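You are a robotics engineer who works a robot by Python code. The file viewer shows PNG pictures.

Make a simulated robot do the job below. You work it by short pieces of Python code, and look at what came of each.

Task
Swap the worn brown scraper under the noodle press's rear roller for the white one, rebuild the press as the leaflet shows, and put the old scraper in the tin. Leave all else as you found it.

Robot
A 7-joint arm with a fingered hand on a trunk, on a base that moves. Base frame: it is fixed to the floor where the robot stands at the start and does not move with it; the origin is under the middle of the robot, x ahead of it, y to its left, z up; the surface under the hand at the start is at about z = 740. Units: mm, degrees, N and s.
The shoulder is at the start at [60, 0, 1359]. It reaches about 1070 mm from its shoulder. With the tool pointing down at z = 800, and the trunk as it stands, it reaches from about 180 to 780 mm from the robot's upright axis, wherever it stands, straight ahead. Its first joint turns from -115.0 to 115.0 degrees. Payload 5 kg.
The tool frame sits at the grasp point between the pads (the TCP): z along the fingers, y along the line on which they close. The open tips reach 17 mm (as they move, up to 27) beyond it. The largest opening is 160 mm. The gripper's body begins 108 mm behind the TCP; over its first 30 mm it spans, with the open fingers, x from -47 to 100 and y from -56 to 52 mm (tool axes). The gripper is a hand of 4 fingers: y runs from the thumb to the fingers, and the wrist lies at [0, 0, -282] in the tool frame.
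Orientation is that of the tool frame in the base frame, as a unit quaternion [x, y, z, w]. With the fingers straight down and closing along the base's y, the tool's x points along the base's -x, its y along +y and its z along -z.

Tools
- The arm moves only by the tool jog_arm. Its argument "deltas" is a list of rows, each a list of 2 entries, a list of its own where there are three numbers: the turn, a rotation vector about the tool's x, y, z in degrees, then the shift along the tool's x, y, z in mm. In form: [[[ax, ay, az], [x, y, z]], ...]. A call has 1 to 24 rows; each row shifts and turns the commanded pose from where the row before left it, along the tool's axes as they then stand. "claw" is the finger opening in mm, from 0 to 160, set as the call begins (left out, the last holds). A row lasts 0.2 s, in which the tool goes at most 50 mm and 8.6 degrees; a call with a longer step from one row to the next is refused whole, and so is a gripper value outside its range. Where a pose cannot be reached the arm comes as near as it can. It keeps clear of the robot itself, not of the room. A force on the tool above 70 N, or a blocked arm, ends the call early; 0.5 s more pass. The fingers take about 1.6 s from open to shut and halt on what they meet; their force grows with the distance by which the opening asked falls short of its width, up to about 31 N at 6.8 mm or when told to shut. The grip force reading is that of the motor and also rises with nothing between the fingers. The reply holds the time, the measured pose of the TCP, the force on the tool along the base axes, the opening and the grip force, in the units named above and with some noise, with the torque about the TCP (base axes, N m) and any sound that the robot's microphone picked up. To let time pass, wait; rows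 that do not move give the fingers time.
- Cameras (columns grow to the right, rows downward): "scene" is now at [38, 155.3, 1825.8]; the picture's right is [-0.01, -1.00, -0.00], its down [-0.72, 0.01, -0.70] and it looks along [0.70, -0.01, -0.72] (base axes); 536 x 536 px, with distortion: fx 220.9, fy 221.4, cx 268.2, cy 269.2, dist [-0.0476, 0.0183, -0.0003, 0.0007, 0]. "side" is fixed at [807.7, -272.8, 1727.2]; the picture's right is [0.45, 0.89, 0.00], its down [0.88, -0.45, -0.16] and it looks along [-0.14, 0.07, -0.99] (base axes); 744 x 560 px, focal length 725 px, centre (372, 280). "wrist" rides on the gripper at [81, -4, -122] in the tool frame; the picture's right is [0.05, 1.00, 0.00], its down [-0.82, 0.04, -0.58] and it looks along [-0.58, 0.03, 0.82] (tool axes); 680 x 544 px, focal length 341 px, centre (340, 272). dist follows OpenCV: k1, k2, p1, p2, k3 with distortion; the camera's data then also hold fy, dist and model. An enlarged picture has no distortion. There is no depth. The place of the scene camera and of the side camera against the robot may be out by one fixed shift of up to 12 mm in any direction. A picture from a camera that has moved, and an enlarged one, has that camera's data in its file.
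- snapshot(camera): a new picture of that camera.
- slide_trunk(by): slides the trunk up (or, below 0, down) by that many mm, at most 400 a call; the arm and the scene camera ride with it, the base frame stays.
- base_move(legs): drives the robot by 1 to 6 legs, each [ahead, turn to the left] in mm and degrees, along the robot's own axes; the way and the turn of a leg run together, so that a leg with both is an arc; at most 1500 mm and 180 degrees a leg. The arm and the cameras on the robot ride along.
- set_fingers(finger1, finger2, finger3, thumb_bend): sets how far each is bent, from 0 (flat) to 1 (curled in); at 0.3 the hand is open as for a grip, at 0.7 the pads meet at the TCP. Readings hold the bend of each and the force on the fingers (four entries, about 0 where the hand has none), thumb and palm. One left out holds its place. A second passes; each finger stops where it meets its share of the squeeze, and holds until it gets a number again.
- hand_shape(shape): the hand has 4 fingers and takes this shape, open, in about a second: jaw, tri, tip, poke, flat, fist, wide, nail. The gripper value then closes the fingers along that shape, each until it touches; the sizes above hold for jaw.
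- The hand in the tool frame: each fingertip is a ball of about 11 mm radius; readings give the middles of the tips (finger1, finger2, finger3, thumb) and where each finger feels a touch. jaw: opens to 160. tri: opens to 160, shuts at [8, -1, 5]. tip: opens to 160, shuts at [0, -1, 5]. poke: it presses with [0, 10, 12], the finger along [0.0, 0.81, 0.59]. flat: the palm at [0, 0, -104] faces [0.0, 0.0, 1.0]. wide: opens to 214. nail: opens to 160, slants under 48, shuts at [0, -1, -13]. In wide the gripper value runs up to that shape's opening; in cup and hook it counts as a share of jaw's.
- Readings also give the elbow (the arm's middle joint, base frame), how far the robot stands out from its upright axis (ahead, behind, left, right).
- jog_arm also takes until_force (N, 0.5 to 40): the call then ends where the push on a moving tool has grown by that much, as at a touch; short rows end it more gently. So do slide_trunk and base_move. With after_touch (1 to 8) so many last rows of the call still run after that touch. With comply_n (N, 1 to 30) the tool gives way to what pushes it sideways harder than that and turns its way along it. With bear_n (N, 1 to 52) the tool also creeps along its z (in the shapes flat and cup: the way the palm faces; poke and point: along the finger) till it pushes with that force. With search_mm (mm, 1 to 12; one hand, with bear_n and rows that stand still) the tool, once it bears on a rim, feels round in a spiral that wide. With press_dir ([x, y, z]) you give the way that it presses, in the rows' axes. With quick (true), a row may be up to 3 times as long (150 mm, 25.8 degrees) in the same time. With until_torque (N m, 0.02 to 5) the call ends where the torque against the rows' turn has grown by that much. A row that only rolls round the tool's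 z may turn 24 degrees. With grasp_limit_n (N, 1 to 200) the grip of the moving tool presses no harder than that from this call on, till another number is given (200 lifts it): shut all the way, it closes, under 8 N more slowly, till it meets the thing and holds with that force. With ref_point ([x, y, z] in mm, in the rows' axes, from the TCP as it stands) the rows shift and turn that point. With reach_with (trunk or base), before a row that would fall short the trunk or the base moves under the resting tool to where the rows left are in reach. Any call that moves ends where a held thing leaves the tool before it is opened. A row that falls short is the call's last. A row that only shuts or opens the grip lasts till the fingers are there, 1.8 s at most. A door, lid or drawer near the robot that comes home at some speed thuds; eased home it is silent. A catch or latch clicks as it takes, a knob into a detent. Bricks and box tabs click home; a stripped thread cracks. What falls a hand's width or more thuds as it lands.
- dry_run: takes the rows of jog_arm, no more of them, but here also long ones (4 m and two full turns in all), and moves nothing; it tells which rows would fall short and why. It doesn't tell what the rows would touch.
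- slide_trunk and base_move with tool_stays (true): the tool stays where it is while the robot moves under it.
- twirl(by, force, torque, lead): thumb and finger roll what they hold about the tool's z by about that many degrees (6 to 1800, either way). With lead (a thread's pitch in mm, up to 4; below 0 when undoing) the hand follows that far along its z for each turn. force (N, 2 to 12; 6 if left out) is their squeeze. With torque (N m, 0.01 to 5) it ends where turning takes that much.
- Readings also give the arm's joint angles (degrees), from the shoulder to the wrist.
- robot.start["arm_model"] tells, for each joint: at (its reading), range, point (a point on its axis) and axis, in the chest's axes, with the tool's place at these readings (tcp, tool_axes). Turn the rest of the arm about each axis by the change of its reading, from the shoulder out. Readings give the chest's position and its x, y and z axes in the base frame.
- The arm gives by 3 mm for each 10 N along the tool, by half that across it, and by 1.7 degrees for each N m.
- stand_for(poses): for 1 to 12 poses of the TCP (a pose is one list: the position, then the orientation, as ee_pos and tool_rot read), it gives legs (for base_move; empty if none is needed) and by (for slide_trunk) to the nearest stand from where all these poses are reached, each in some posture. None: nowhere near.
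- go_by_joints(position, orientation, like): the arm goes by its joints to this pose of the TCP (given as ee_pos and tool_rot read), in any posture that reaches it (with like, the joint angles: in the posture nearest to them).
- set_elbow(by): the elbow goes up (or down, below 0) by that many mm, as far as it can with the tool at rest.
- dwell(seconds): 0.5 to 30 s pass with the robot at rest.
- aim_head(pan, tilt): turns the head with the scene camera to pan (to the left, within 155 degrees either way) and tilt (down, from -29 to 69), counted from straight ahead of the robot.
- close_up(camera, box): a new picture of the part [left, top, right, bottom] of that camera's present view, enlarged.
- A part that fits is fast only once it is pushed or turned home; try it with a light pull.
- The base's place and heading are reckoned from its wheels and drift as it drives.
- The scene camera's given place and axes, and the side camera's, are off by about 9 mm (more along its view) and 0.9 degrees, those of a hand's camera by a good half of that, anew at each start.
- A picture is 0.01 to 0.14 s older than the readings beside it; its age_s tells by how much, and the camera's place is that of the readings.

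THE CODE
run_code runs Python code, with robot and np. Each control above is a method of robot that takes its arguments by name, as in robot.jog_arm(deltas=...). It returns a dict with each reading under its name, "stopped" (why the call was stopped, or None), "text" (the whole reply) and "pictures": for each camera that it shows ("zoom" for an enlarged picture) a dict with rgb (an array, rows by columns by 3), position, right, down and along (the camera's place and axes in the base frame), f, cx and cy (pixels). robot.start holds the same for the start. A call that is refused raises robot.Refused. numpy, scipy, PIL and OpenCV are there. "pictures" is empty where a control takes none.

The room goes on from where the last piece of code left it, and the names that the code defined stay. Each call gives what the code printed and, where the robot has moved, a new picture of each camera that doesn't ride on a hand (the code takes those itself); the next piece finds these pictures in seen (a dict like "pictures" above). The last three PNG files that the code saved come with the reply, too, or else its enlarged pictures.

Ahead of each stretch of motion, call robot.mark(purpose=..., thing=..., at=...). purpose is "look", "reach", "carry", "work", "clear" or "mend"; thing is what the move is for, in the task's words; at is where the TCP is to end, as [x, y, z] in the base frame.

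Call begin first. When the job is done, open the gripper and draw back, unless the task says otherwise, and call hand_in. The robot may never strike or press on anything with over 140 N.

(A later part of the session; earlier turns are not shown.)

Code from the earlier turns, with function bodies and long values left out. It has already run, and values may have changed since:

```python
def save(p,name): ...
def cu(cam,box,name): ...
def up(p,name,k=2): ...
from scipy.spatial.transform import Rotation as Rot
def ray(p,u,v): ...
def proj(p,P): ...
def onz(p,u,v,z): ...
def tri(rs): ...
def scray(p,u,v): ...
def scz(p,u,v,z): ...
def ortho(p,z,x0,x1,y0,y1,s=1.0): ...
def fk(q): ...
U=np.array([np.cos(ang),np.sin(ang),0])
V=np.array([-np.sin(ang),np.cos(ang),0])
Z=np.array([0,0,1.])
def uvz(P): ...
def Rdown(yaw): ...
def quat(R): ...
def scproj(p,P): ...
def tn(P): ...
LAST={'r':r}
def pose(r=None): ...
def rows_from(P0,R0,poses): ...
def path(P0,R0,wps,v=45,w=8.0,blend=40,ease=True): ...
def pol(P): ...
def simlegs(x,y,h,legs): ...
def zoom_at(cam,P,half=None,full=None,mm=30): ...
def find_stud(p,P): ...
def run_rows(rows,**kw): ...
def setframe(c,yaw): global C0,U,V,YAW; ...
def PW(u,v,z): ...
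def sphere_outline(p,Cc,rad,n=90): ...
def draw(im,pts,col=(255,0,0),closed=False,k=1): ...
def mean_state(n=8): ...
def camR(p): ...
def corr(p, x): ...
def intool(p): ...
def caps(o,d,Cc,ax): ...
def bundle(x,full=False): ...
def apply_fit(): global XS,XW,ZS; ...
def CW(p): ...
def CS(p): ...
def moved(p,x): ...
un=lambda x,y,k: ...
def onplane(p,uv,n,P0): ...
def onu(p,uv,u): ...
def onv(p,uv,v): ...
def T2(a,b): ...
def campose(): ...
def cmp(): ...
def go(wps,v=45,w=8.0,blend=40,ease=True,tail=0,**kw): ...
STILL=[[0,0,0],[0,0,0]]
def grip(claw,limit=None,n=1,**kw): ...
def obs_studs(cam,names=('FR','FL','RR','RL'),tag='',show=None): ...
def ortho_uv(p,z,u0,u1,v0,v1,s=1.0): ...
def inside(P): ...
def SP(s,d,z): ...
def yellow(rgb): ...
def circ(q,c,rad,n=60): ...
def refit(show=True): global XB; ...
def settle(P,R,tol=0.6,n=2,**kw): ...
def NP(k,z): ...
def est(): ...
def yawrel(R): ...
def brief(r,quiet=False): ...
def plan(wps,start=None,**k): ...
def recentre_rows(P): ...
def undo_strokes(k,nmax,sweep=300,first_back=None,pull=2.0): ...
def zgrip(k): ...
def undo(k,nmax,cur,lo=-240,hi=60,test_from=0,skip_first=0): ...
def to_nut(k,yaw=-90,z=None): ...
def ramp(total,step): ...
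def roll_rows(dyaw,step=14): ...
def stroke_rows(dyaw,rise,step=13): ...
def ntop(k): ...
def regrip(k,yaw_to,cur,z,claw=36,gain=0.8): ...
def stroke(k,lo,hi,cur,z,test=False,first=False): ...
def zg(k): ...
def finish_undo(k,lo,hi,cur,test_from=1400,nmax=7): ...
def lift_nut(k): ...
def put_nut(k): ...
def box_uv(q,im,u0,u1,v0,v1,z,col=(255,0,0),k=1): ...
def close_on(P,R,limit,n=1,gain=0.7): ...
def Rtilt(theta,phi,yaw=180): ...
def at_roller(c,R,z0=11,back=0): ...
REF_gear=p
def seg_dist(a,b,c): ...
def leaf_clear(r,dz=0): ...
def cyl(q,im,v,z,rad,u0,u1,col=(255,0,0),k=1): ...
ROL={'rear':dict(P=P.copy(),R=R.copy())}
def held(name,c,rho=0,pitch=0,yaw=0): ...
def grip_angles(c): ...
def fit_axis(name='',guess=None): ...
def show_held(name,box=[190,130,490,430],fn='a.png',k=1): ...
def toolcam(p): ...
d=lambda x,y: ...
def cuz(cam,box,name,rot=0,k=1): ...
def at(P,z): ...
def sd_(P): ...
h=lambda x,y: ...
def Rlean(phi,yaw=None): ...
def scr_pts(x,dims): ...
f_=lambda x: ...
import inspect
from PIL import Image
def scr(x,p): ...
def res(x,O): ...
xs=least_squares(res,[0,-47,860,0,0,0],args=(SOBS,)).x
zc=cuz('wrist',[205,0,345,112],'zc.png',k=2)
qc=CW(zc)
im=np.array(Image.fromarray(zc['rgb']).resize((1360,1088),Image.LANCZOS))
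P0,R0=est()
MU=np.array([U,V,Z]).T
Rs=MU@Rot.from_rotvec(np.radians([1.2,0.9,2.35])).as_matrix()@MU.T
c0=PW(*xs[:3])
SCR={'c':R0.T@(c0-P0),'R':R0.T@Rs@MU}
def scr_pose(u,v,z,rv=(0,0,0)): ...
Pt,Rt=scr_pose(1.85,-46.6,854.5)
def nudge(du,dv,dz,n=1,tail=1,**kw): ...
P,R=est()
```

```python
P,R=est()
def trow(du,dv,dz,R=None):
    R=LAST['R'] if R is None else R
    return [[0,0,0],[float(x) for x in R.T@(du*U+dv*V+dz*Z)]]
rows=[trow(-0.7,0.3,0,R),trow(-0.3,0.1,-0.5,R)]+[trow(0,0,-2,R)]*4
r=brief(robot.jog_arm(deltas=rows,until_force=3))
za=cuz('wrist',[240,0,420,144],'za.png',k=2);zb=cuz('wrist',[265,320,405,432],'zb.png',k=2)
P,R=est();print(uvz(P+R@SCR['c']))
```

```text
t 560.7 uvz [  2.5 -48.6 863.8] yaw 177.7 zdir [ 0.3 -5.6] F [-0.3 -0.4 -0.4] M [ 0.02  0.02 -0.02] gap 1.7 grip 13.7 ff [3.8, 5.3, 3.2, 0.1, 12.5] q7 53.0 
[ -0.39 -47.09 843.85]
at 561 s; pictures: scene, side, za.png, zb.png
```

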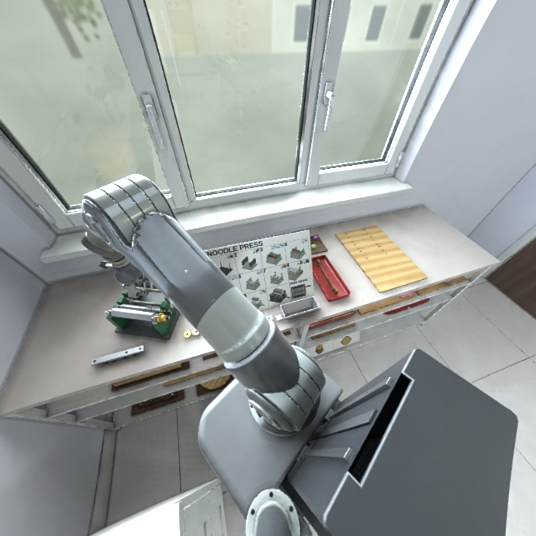

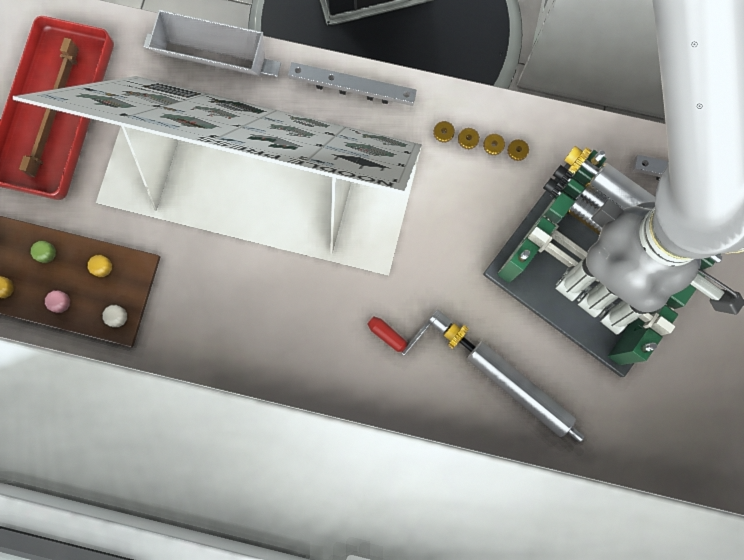

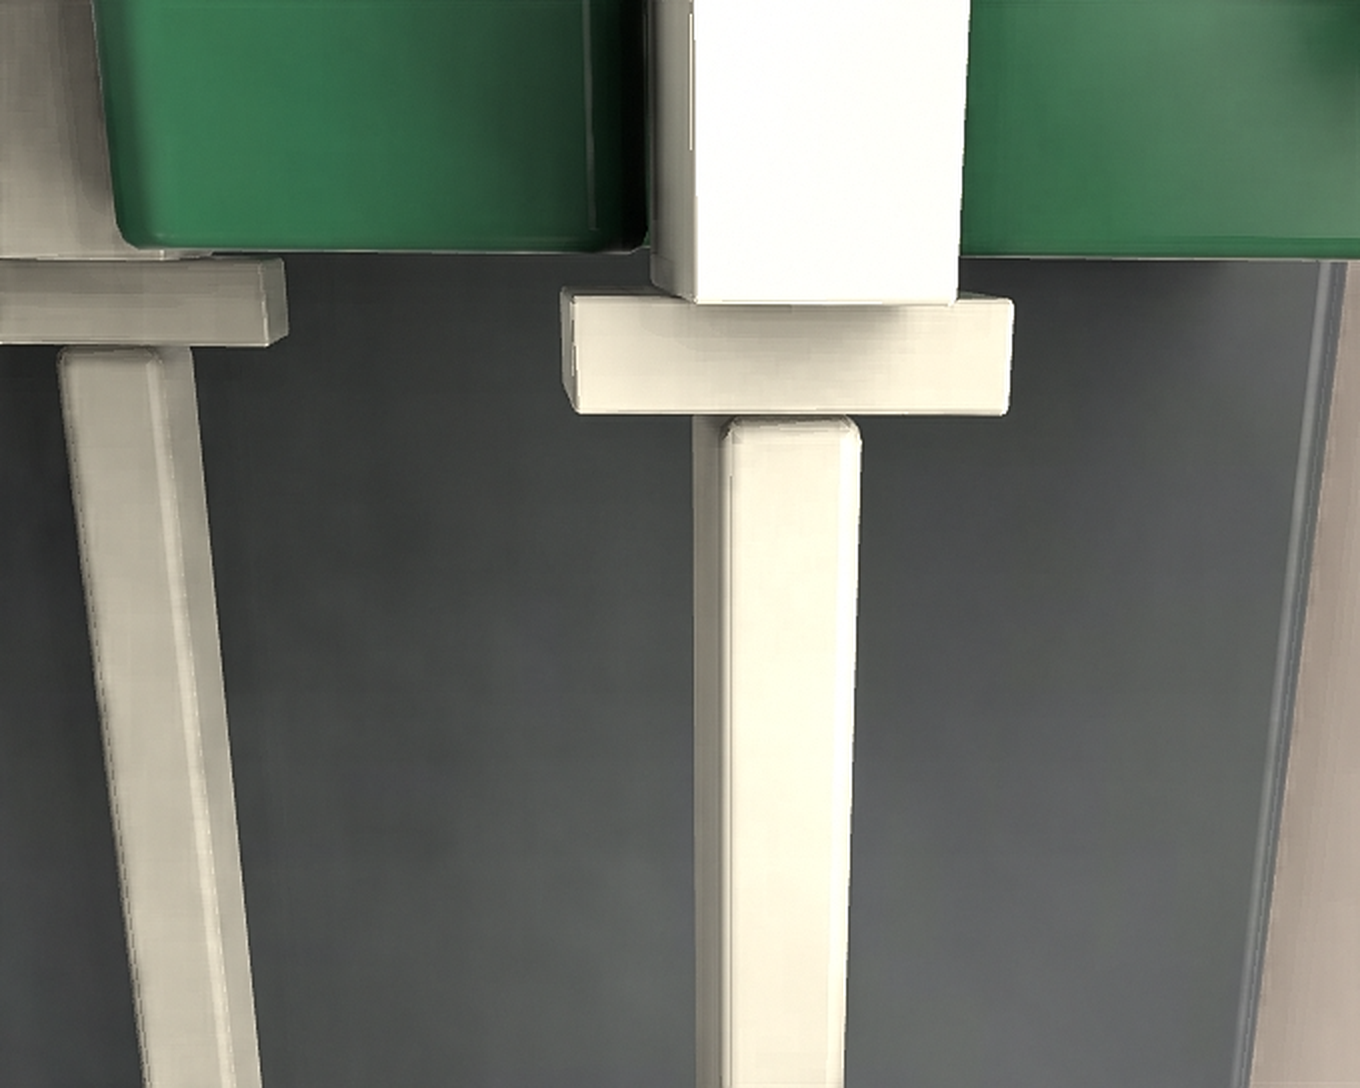

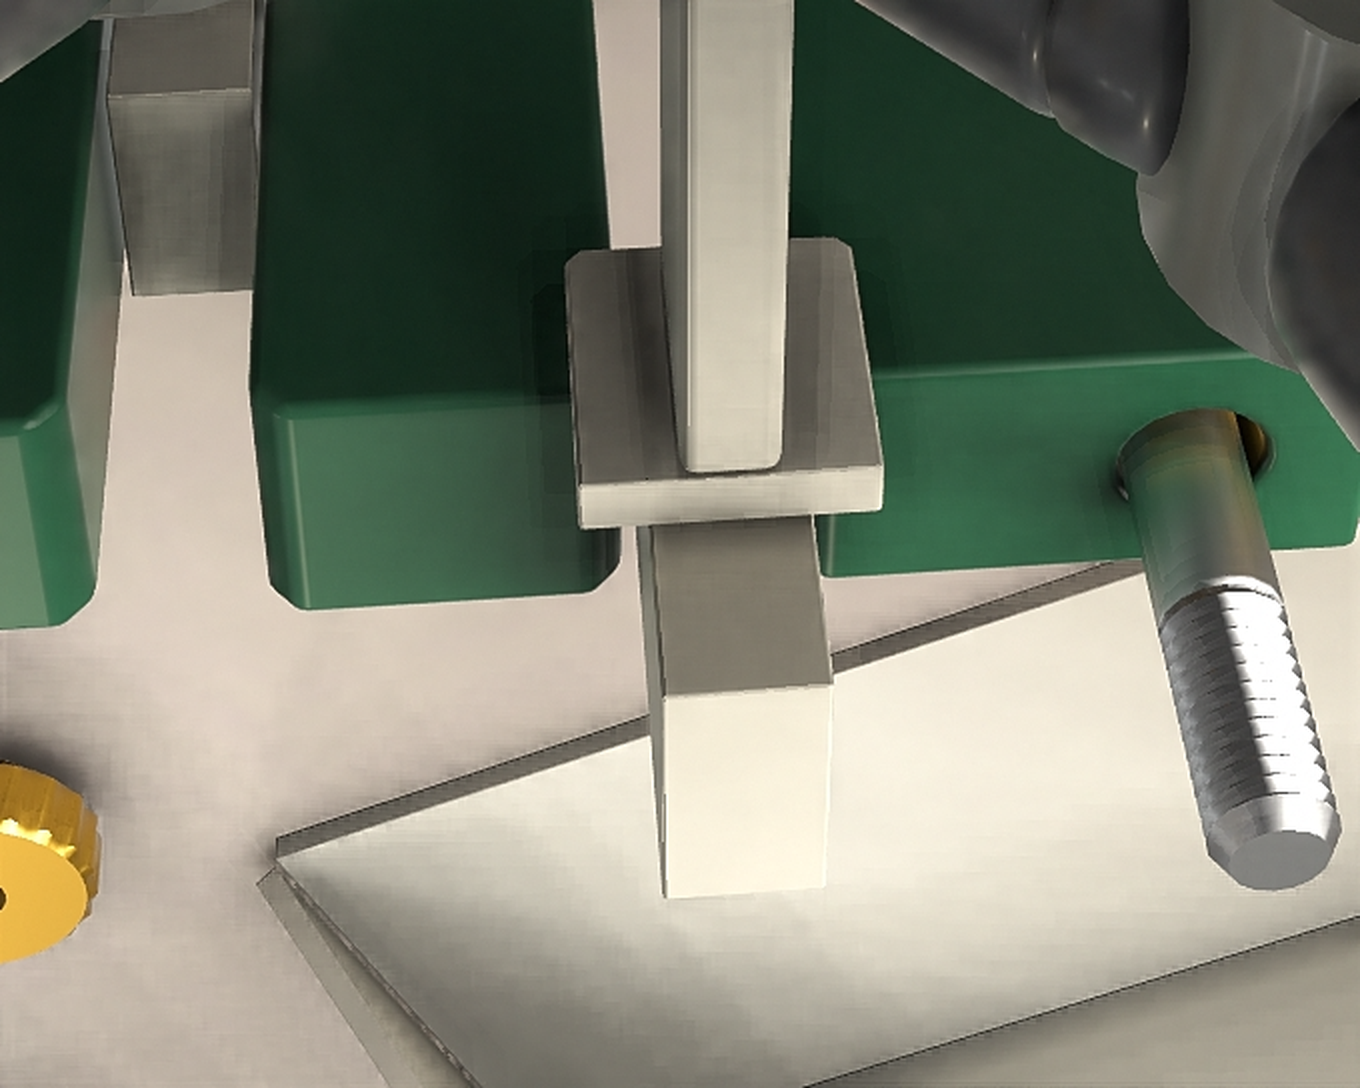

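```python
P,R=est()
rows=[trow(0.3,0.3,-3,R),trow(0.3,0.2,-5,R)]+[trow(0,0,-5,R)]*7+[trow(0,0,-3,R)]*3
r=brief(robot.jog_arm(deltas=rows,until_force=4))
P,R=est();print(uvz(P+R@SCR['c']),r.get('touch'))
w=robot.snapshot(camera='wrist')['pictures']['wrist'];up(w,'w.png')
za=cuz('wrist',[240,0,420,144],'za.png',k=1.5);zb=cuz('wrist',[225,300,425,460],'zb.png',k=1.5)
```

```text
t 563.9 uvz [  4.  -48.8 814.6] yaw 177.7 zdir [ 0.3 -5.5] F [-0.9 -0.3  1.1] M [-0.    0.04 -0.01] gap 2.2 grip 14.4 ff [4.1, 5.7, 3.5, 0.0, 13.9] q7 55.1 STOP stopped in row 12: the force on the tool changed by as much as was ask
[  1.11 -47.24 794.68] [[30.7, -0.3, 5.1], [0.1, 0.9, 5.1], [-30.8, 1.8, 5.4], [0.2, -5.9, 4.9]]
at 564 s; pictures: scene, side, w.png, za.png, zb.png
```

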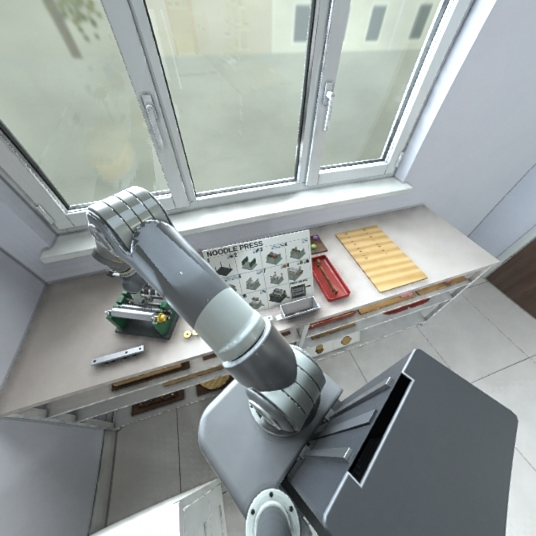

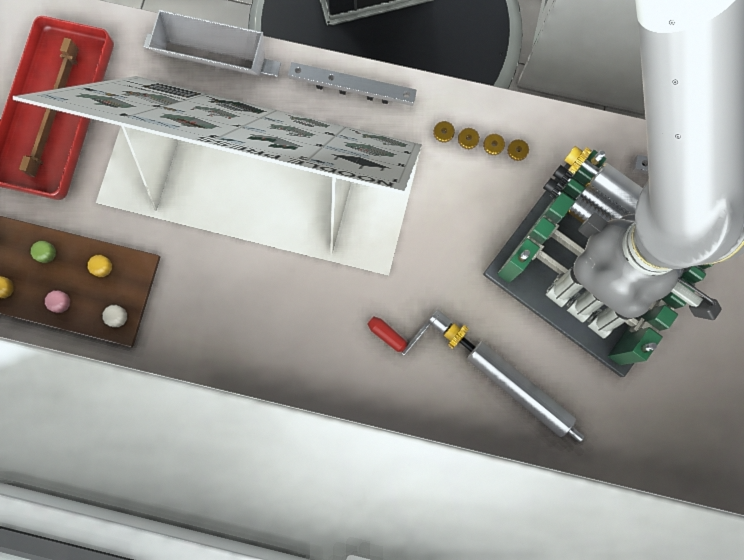

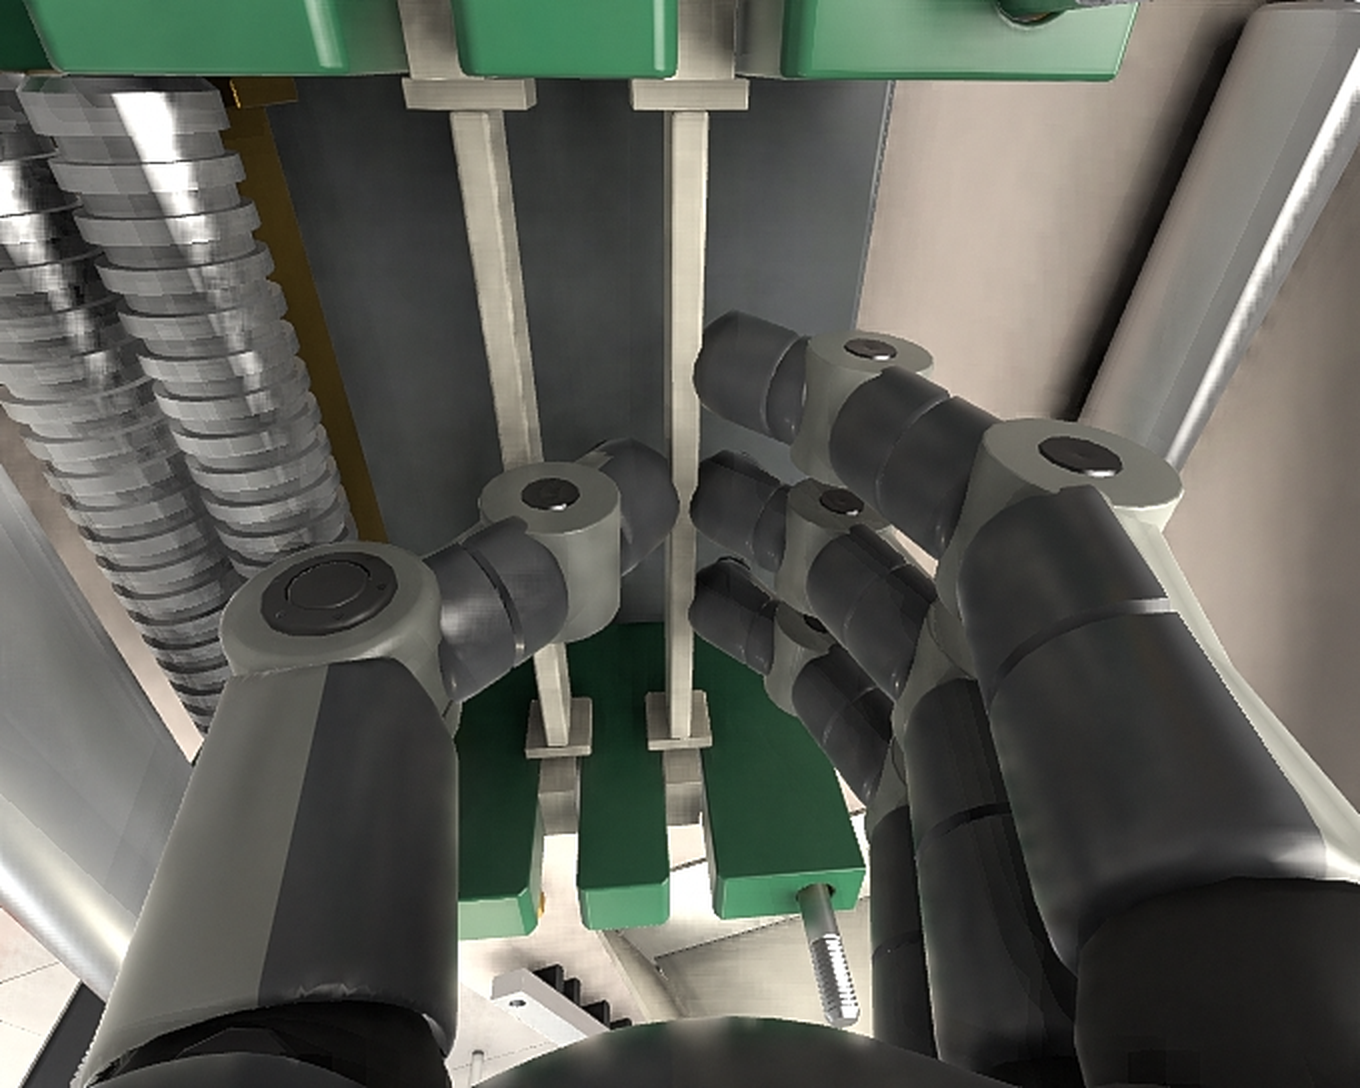

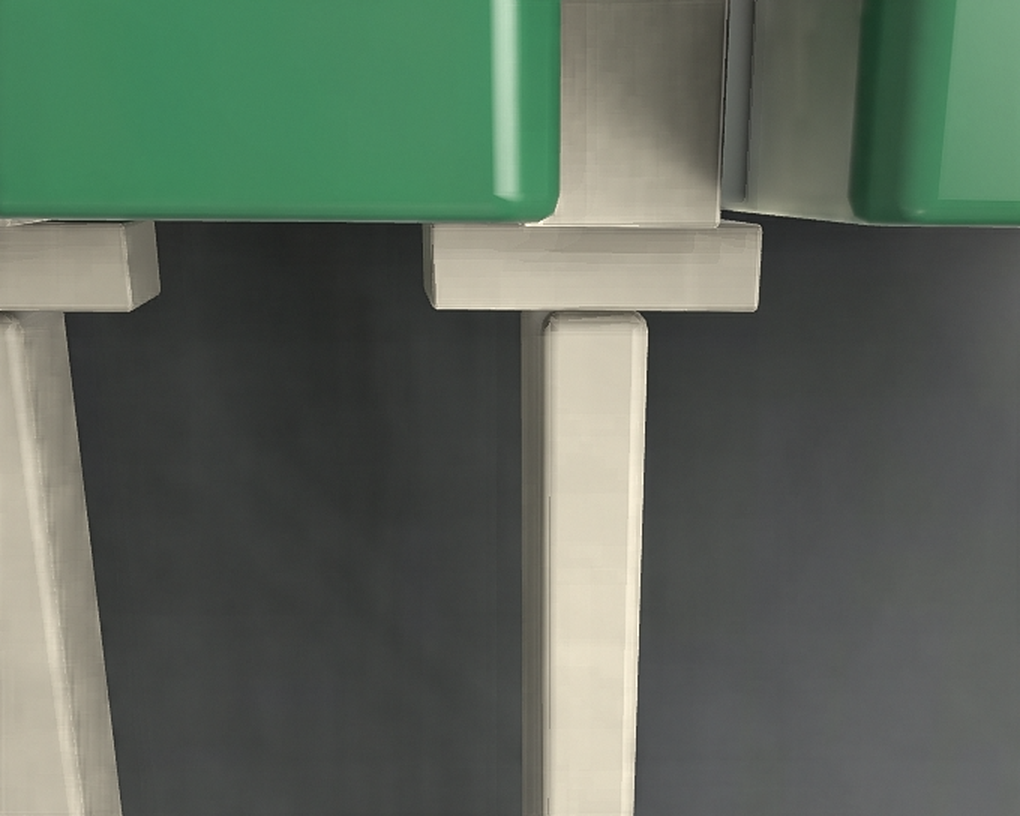

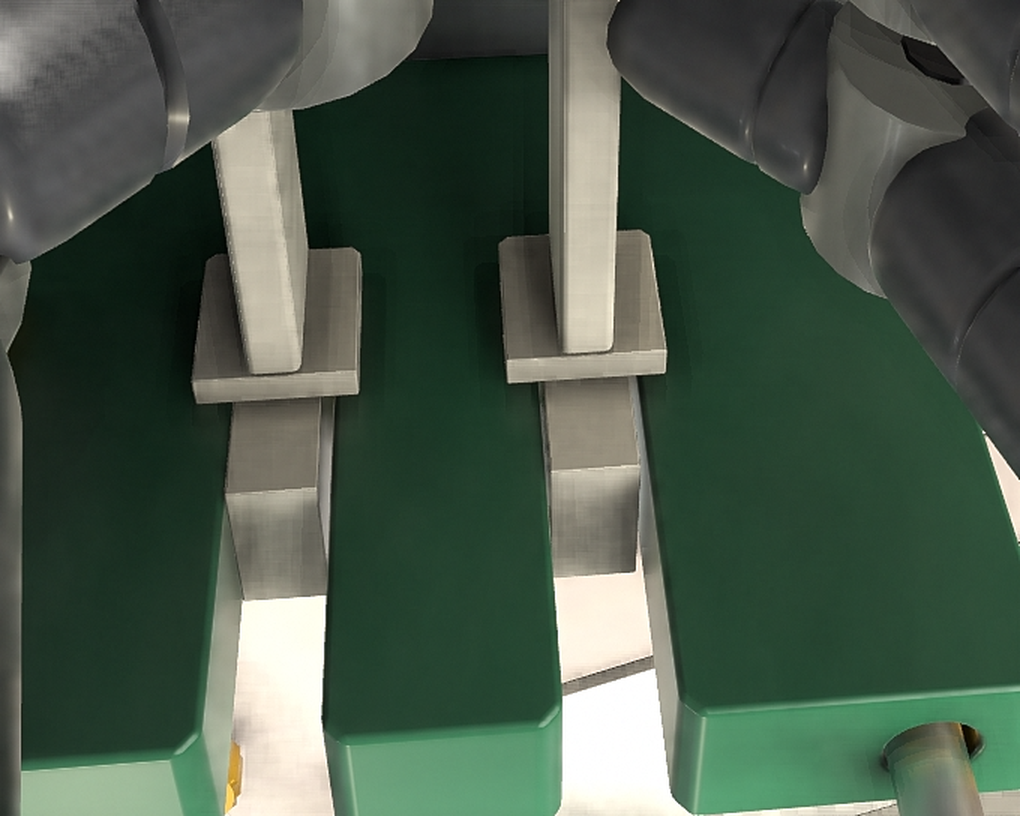

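```python
p=cuz('scene',[196,222,322,322],'leaf.png',k=2.2)
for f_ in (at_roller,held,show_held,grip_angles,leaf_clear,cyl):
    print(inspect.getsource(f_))
print({k:{kk:(np.round(vv,2) if kk!='pic' else None) for kk,vv in v.items()} for k,v in ROL.items()})
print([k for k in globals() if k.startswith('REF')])
```

```text
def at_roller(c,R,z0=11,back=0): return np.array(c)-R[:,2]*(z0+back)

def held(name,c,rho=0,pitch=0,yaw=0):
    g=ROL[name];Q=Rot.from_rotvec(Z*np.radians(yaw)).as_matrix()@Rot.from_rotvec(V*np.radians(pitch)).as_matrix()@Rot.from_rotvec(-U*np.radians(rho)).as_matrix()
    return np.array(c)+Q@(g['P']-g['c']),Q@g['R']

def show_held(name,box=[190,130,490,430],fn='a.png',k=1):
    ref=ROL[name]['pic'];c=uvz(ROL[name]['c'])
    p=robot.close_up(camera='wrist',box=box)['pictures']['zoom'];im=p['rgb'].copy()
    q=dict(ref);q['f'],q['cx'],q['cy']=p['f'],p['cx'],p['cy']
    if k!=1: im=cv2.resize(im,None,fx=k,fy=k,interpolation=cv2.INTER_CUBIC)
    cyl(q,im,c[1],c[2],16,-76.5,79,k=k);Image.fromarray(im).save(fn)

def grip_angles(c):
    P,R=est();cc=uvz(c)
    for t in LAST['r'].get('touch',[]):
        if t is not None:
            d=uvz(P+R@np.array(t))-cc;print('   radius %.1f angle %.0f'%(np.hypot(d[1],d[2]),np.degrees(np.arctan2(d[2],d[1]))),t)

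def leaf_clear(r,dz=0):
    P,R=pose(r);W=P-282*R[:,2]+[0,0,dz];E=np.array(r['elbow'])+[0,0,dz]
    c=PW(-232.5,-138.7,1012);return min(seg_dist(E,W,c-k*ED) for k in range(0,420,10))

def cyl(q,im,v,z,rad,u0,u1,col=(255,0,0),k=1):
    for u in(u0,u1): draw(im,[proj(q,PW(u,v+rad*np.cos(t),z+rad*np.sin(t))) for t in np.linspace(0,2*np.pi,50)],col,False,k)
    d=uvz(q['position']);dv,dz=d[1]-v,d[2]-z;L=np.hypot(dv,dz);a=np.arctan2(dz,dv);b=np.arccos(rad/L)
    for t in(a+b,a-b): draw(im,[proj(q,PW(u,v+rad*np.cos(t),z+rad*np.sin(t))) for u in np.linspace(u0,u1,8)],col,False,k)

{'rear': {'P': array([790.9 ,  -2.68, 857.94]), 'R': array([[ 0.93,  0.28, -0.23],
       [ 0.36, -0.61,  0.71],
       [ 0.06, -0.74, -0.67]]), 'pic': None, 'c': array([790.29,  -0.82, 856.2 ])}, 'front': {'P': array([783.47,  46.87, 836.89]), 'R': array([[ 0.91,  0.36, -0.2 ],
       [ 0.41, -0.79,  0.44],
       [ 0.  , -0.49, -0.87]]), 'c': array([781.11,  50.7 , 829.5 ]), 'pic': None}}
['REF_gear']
at 564 s; pictures: leaf.png
```

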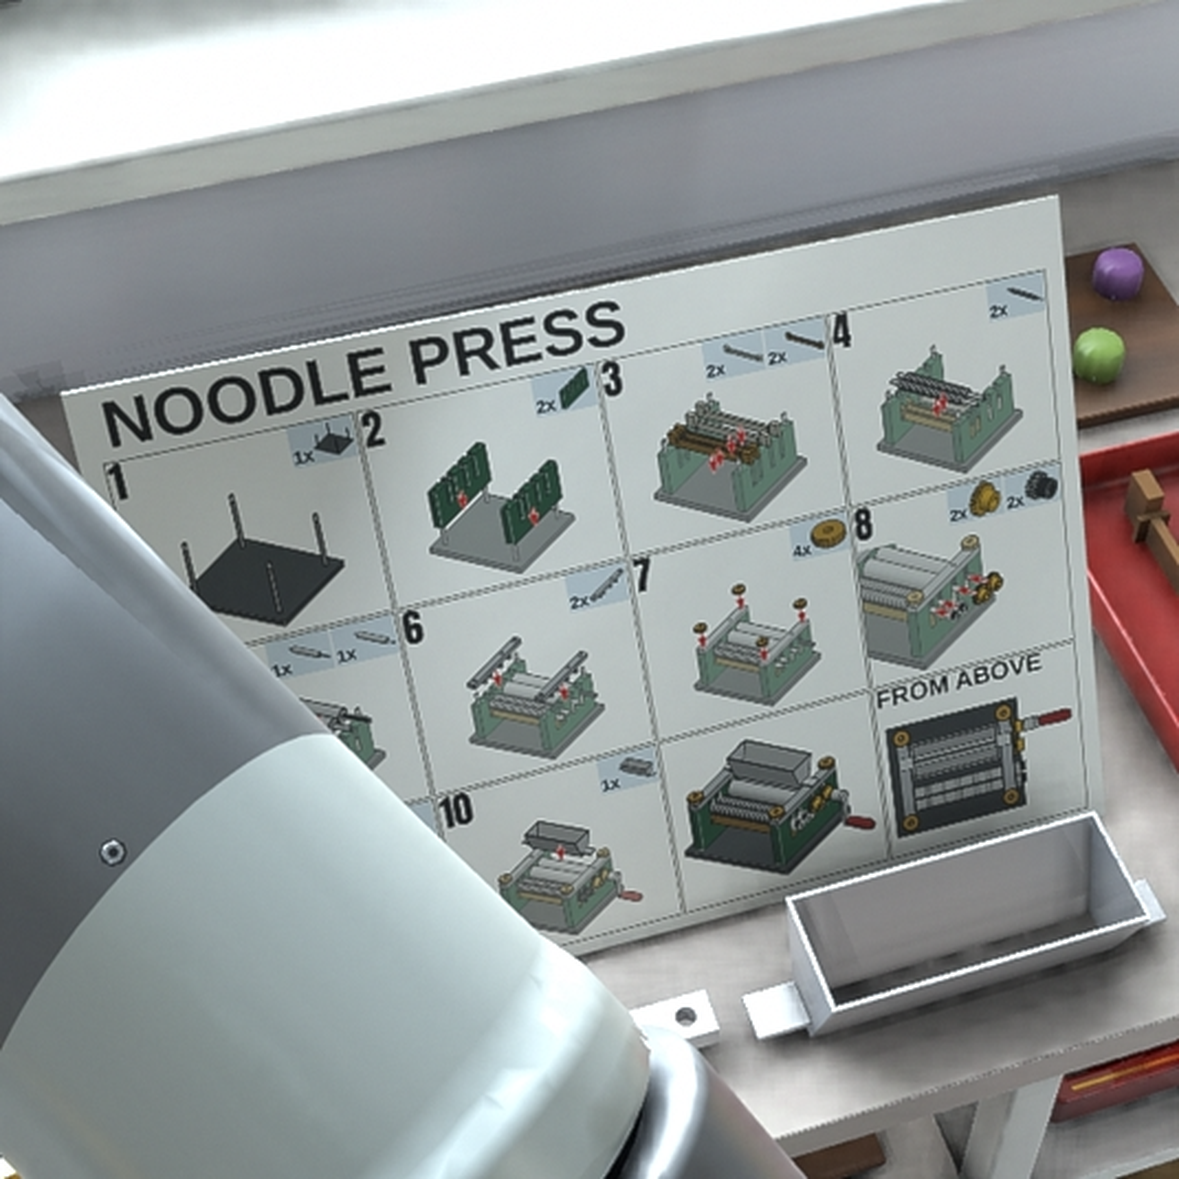

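```python
robot.mark(purpose='clear',thing='white scraper',at=PW(3,-48.5,845).tolist())
r=grip(10,n=2)
P,R=est()
r=go([(P+Z*28,R)],v=14,ease=False)
RV=Rtilt(0,0)
robot.mark(purpose='reach',thing='front roller',at=PW(-12,64.5,861).tolist())
r=go([(PW(0,-45,880),R),(PW(-6,10,905),RV),(PW(-12,64.5,900),RV)],v=30,w=4,blend=20,claw=36,tail=1)
w=robot.snapshot(camera='wrist')['pictures']['wrist']
im=np.array(Image.fromarray(w['rgb']).resize((1360,1088),Image.LANCZOS));q=CW(w)
cyl(q,im,64.5,856,16,-76.5,79.5,k=2)
for sg in(1,-1): box_uv(q,im,80*sg,100*sg,-90,90,851.3,(255,255,0),2)
Image.fromarray(im).save('w.png')
```

```text
t 565.4 uvz [  3.7 -50.3 814.8] yaw 177.6 zdir [ 0.4 -5.6] F [ 0.2 -2.3  1.4] M [0.05 0.01 0.  ] gap 8.7 grip 0.1 ff [0.0, 0.0, 0.0, 0.0, 6.9] q7 55.1 
t 566.5 uvz [  3.7 -48.7 841.2] yaw 177.8 zdir [ 0.3 -5.6] F [ 0.9  0.1 -0.5] M [-0.    0.02  0.  ] gap 9.4 grip 0.1 ff [0.0, 0.1, 0.0, 0.0, 0.0] q7 53.8 
t 568.4 uvz [-11.3  64.7 900.7] yaw 179.7 zdir [ 0.3 -0.2] F [-0.9 -0.5 -1.1] M [ 0.   -0.02 -0.01] gap 35.0 grip 0.1 ff [0.0, 0.0, 0.0, 0.0, 0.1] q7 55.0
at 568 s; pictures: scene, side, w.png
```

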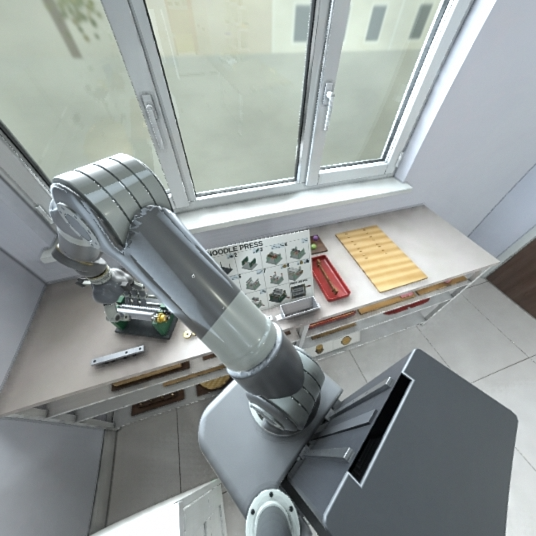

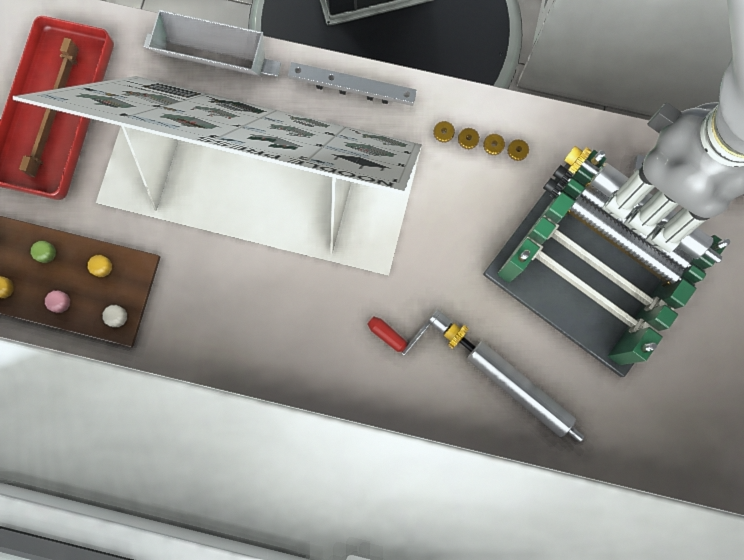

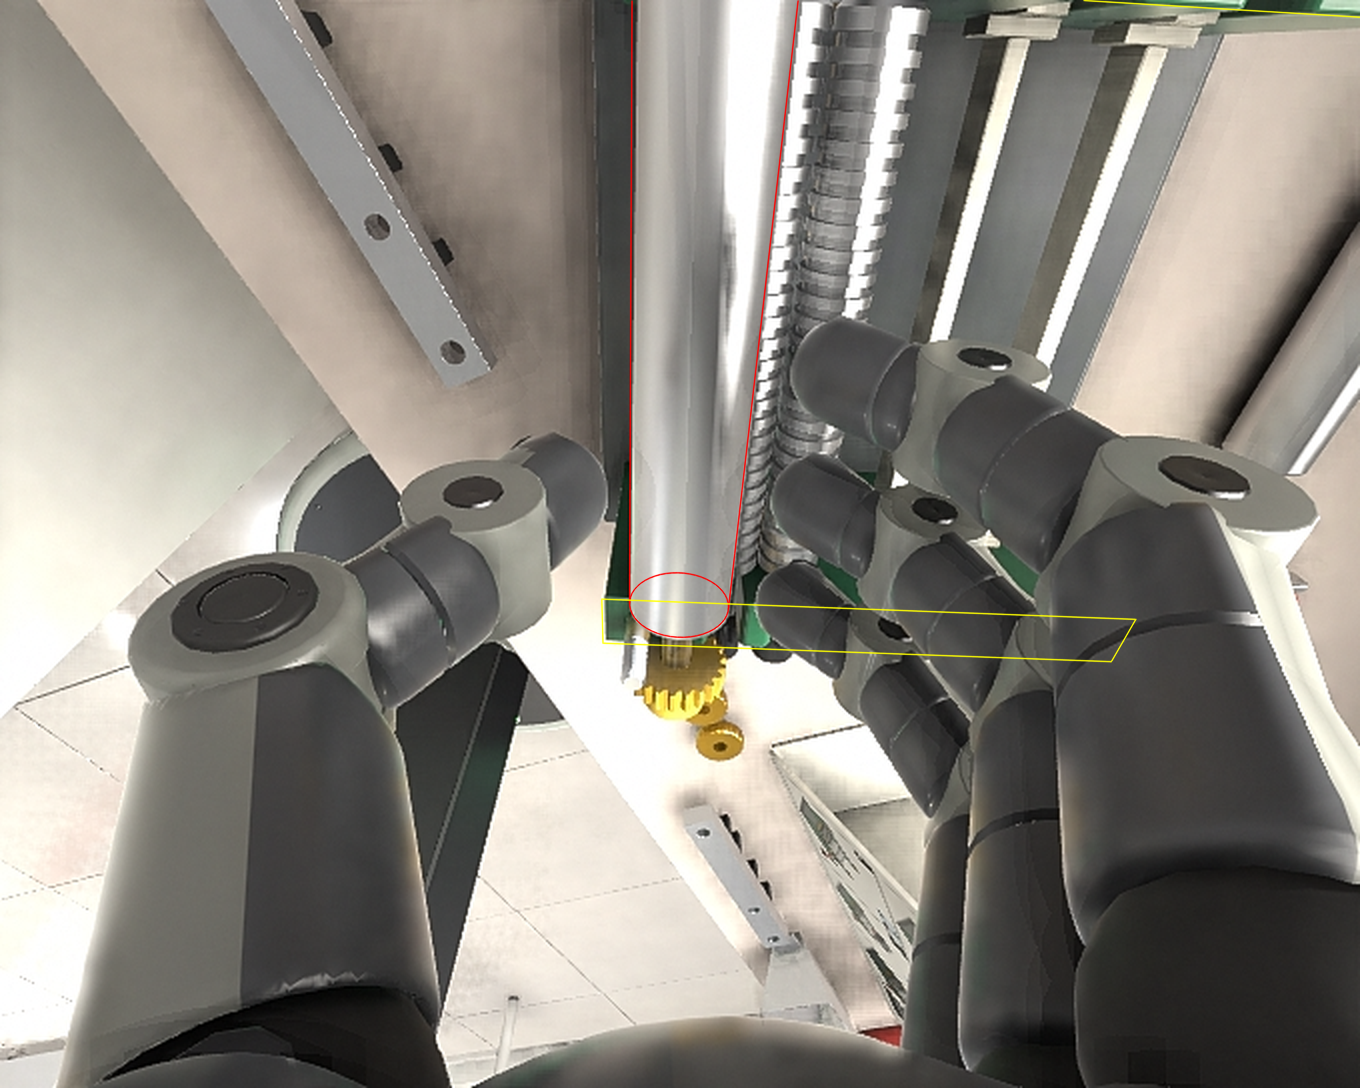

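```python
def side_zoom(P,name,mm=45,k=1.6,rot=True,ov=None):
    p=zoom_at('side',P,mm=mm);q=CS(p)
    im=np.array(Image.fromarray(p['rgb']).resize((int(744*k),int(560*k)),Image.LANCZOS))
    if ov: ov(q,im,k)
    Image.fromarray(im).save(name);return p
sa=side_zoom(PW(-95,55,856),'sa.png');sb=side_zoom(PW(85,55,856),'sb.png')
print(type(REF_gear));
Image.fromarray(REF_gear['rgb']).resize((1190,896),Image.LANCZOS).save('ref.png')
```

```text
<class 'dict'>
at 568 s; pictures: sa.png, sb.png, ref.png
```

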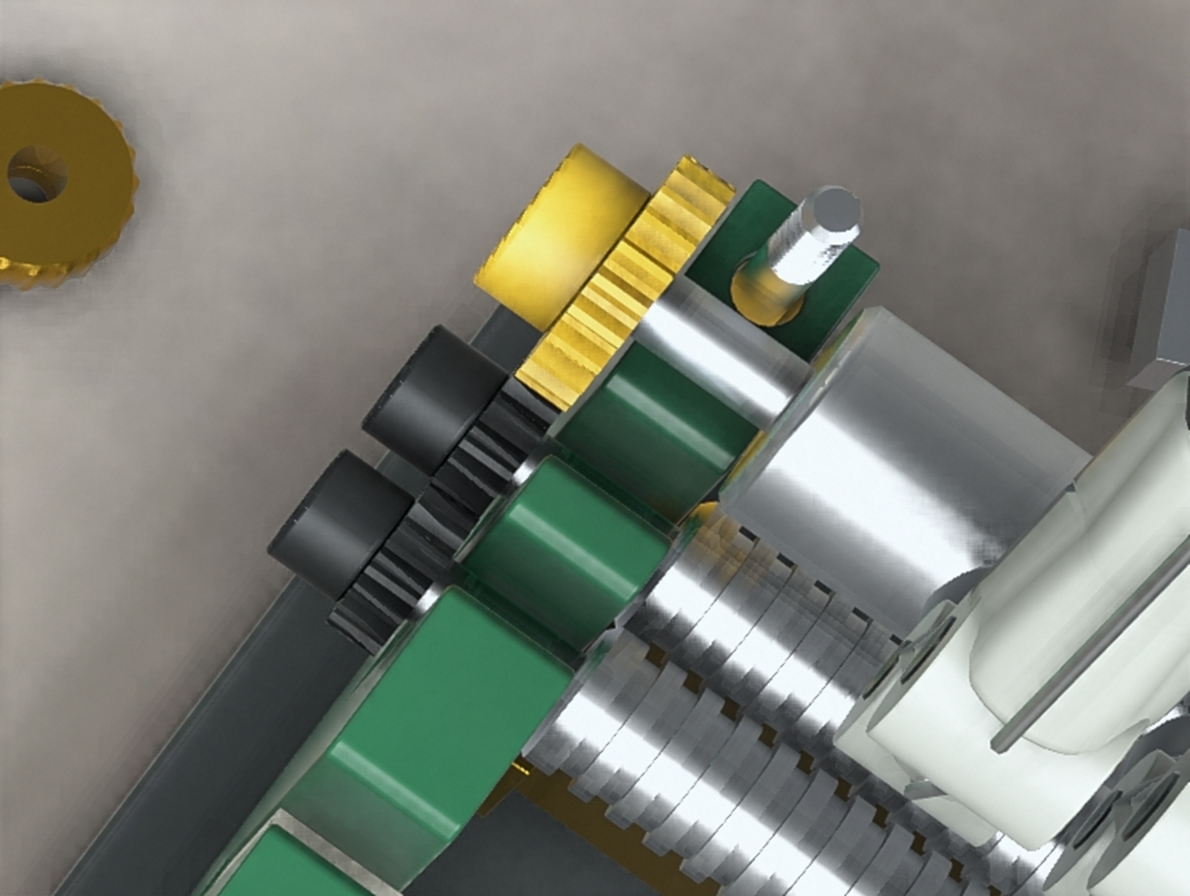

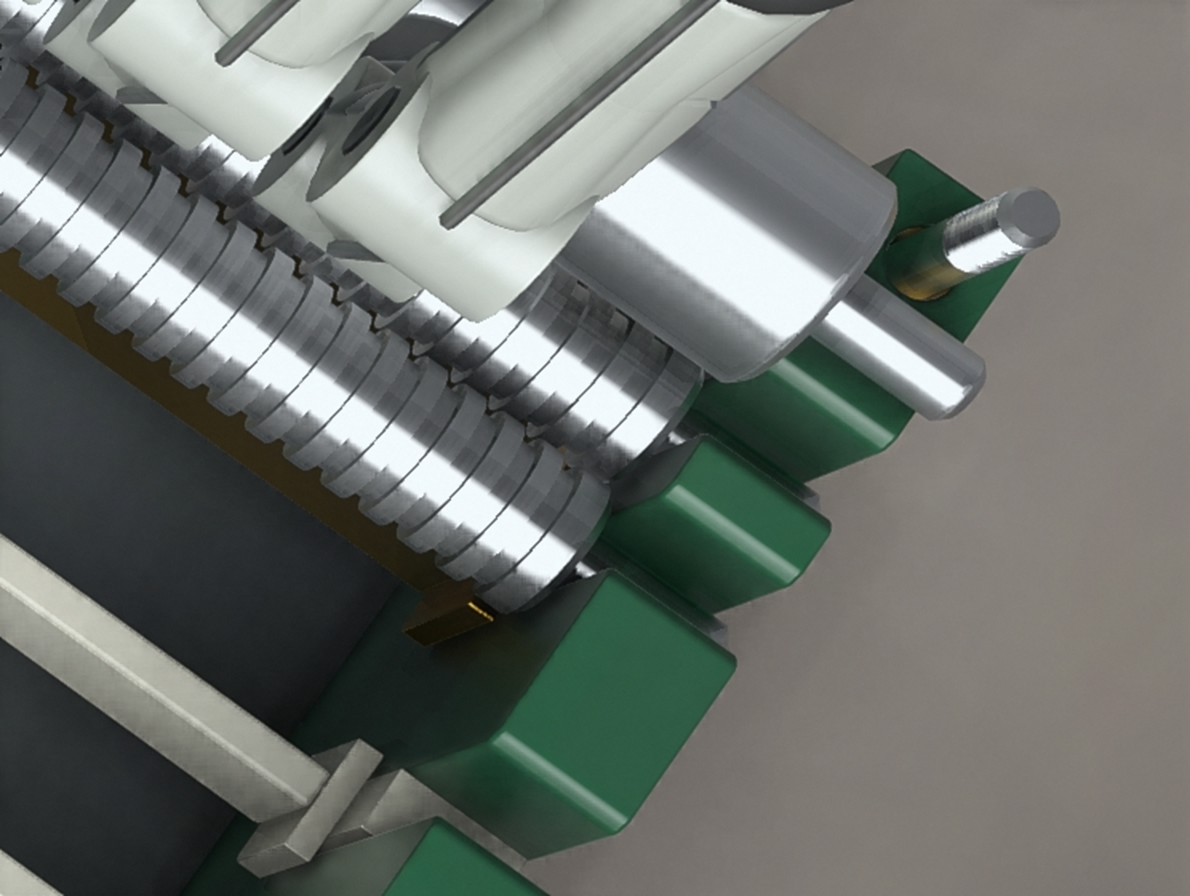

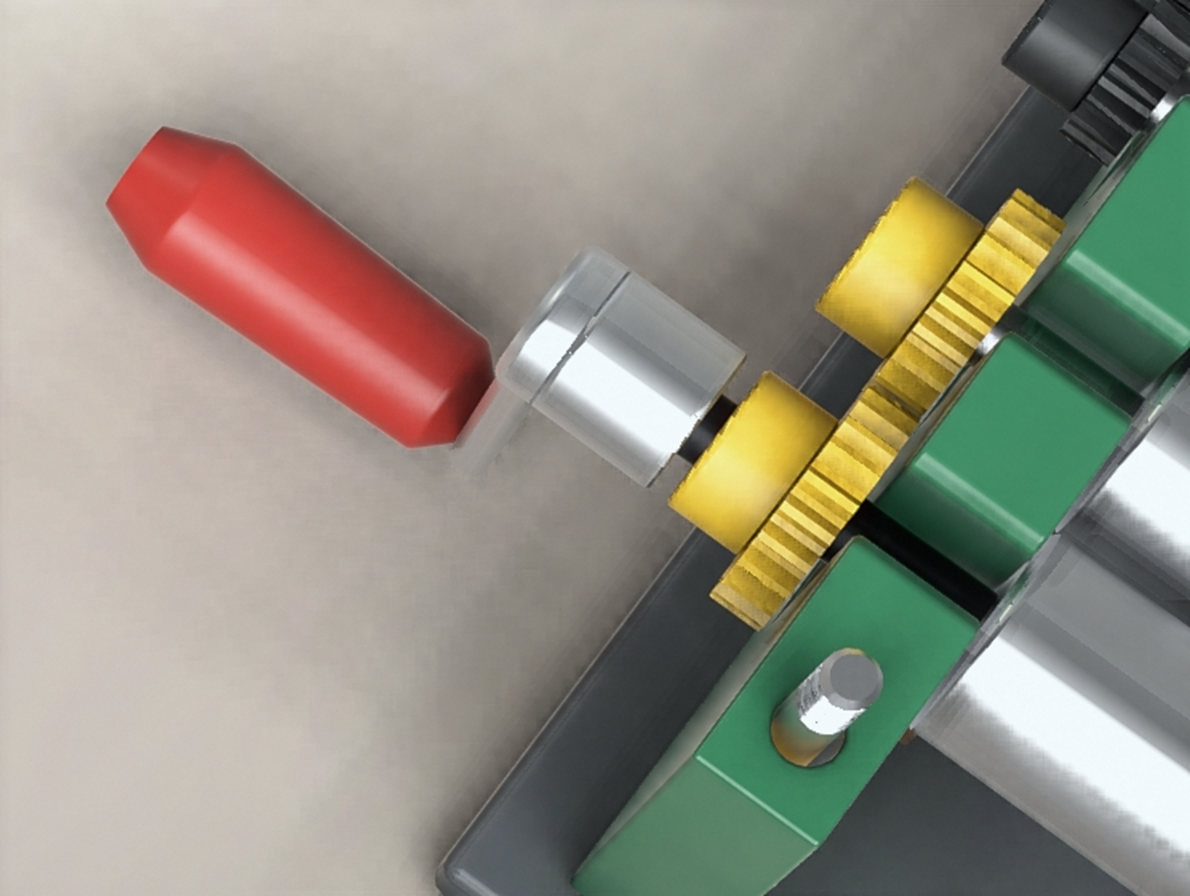

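```python
Pg=PW(-12,64.3,860.5)
r=go([(PW(-12,64.3,874),RV)],v=14,ease=False)
r=go([(Pg,RV)],v=5,ease=False,until_force=4)
print(r.get('touch'))
if not r['stopped']:
    r=close_on(Pg,RV,200,n=1)
    cF=PW(0,64.5,856);grip_angles(cF)
    w=robot.snapshot(camera='wrist')['pictures']['wrist']
    im=np.array(Image.fromarray(w['rgb']).resize((1360,1088),Image.LANCZOS));q=CW(w)
    cyl(q,im,64.5,856,16,-76.5,79.5,k=2);Image.fromarray(im).save('w.png')
```

```text
t 569.2 uvz [-11.   65.3 872.8] yaw -179.9 zdir [0.2 0.3] F [0.4 0.6 0.3] M [-0.    0.01 -0.02] gap 35.6 grip 0.0 ff [0.0, 0.0, 0.1, 0.0, 0.1] q7 55.1 
t 570.2 uvz [-13.3  63.8 860.9] yaw -179.8 zdir [-0.4  0.2] F [-0.1 -0.   0.2] M [ 0.01 -0.04 -0.01] gap 35.6 grip 0.0 ff [0.0, 0.0, 0.0, 0.1, 0.0] q7 55.5 
None
t 571.0 uvz [-12.1  64.6 861.6] yaw -179.9 zdir [-0.3 -0.3] F [-1.1 -0.6  0.6] M [ 0.03 -0.01 -0.01] gap 27.2 grip 31.7 ff [3.6, 4.0, 2.8, 0.1, 10.1] q7 56.2 
   touch [[18.8, 49.8, 856.3], [-12.6, 49.3, 854.2], [-42.1, 49.4, 856.0], [-12.9, 80.7, 857.1]]
   radius 14.7 angle 179 [30.9, 14.8, 5.2]
   radius 15.3 angle -173 [-0.5, 15.3, 7.4]
   radius 15.1 angle -180 [-30.0, 15.1, 5.8]
   radius 16.2 angle 4 [-0.8, -16.1, 4.4]
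at 571 s; pictures: scene, side, w.png
```

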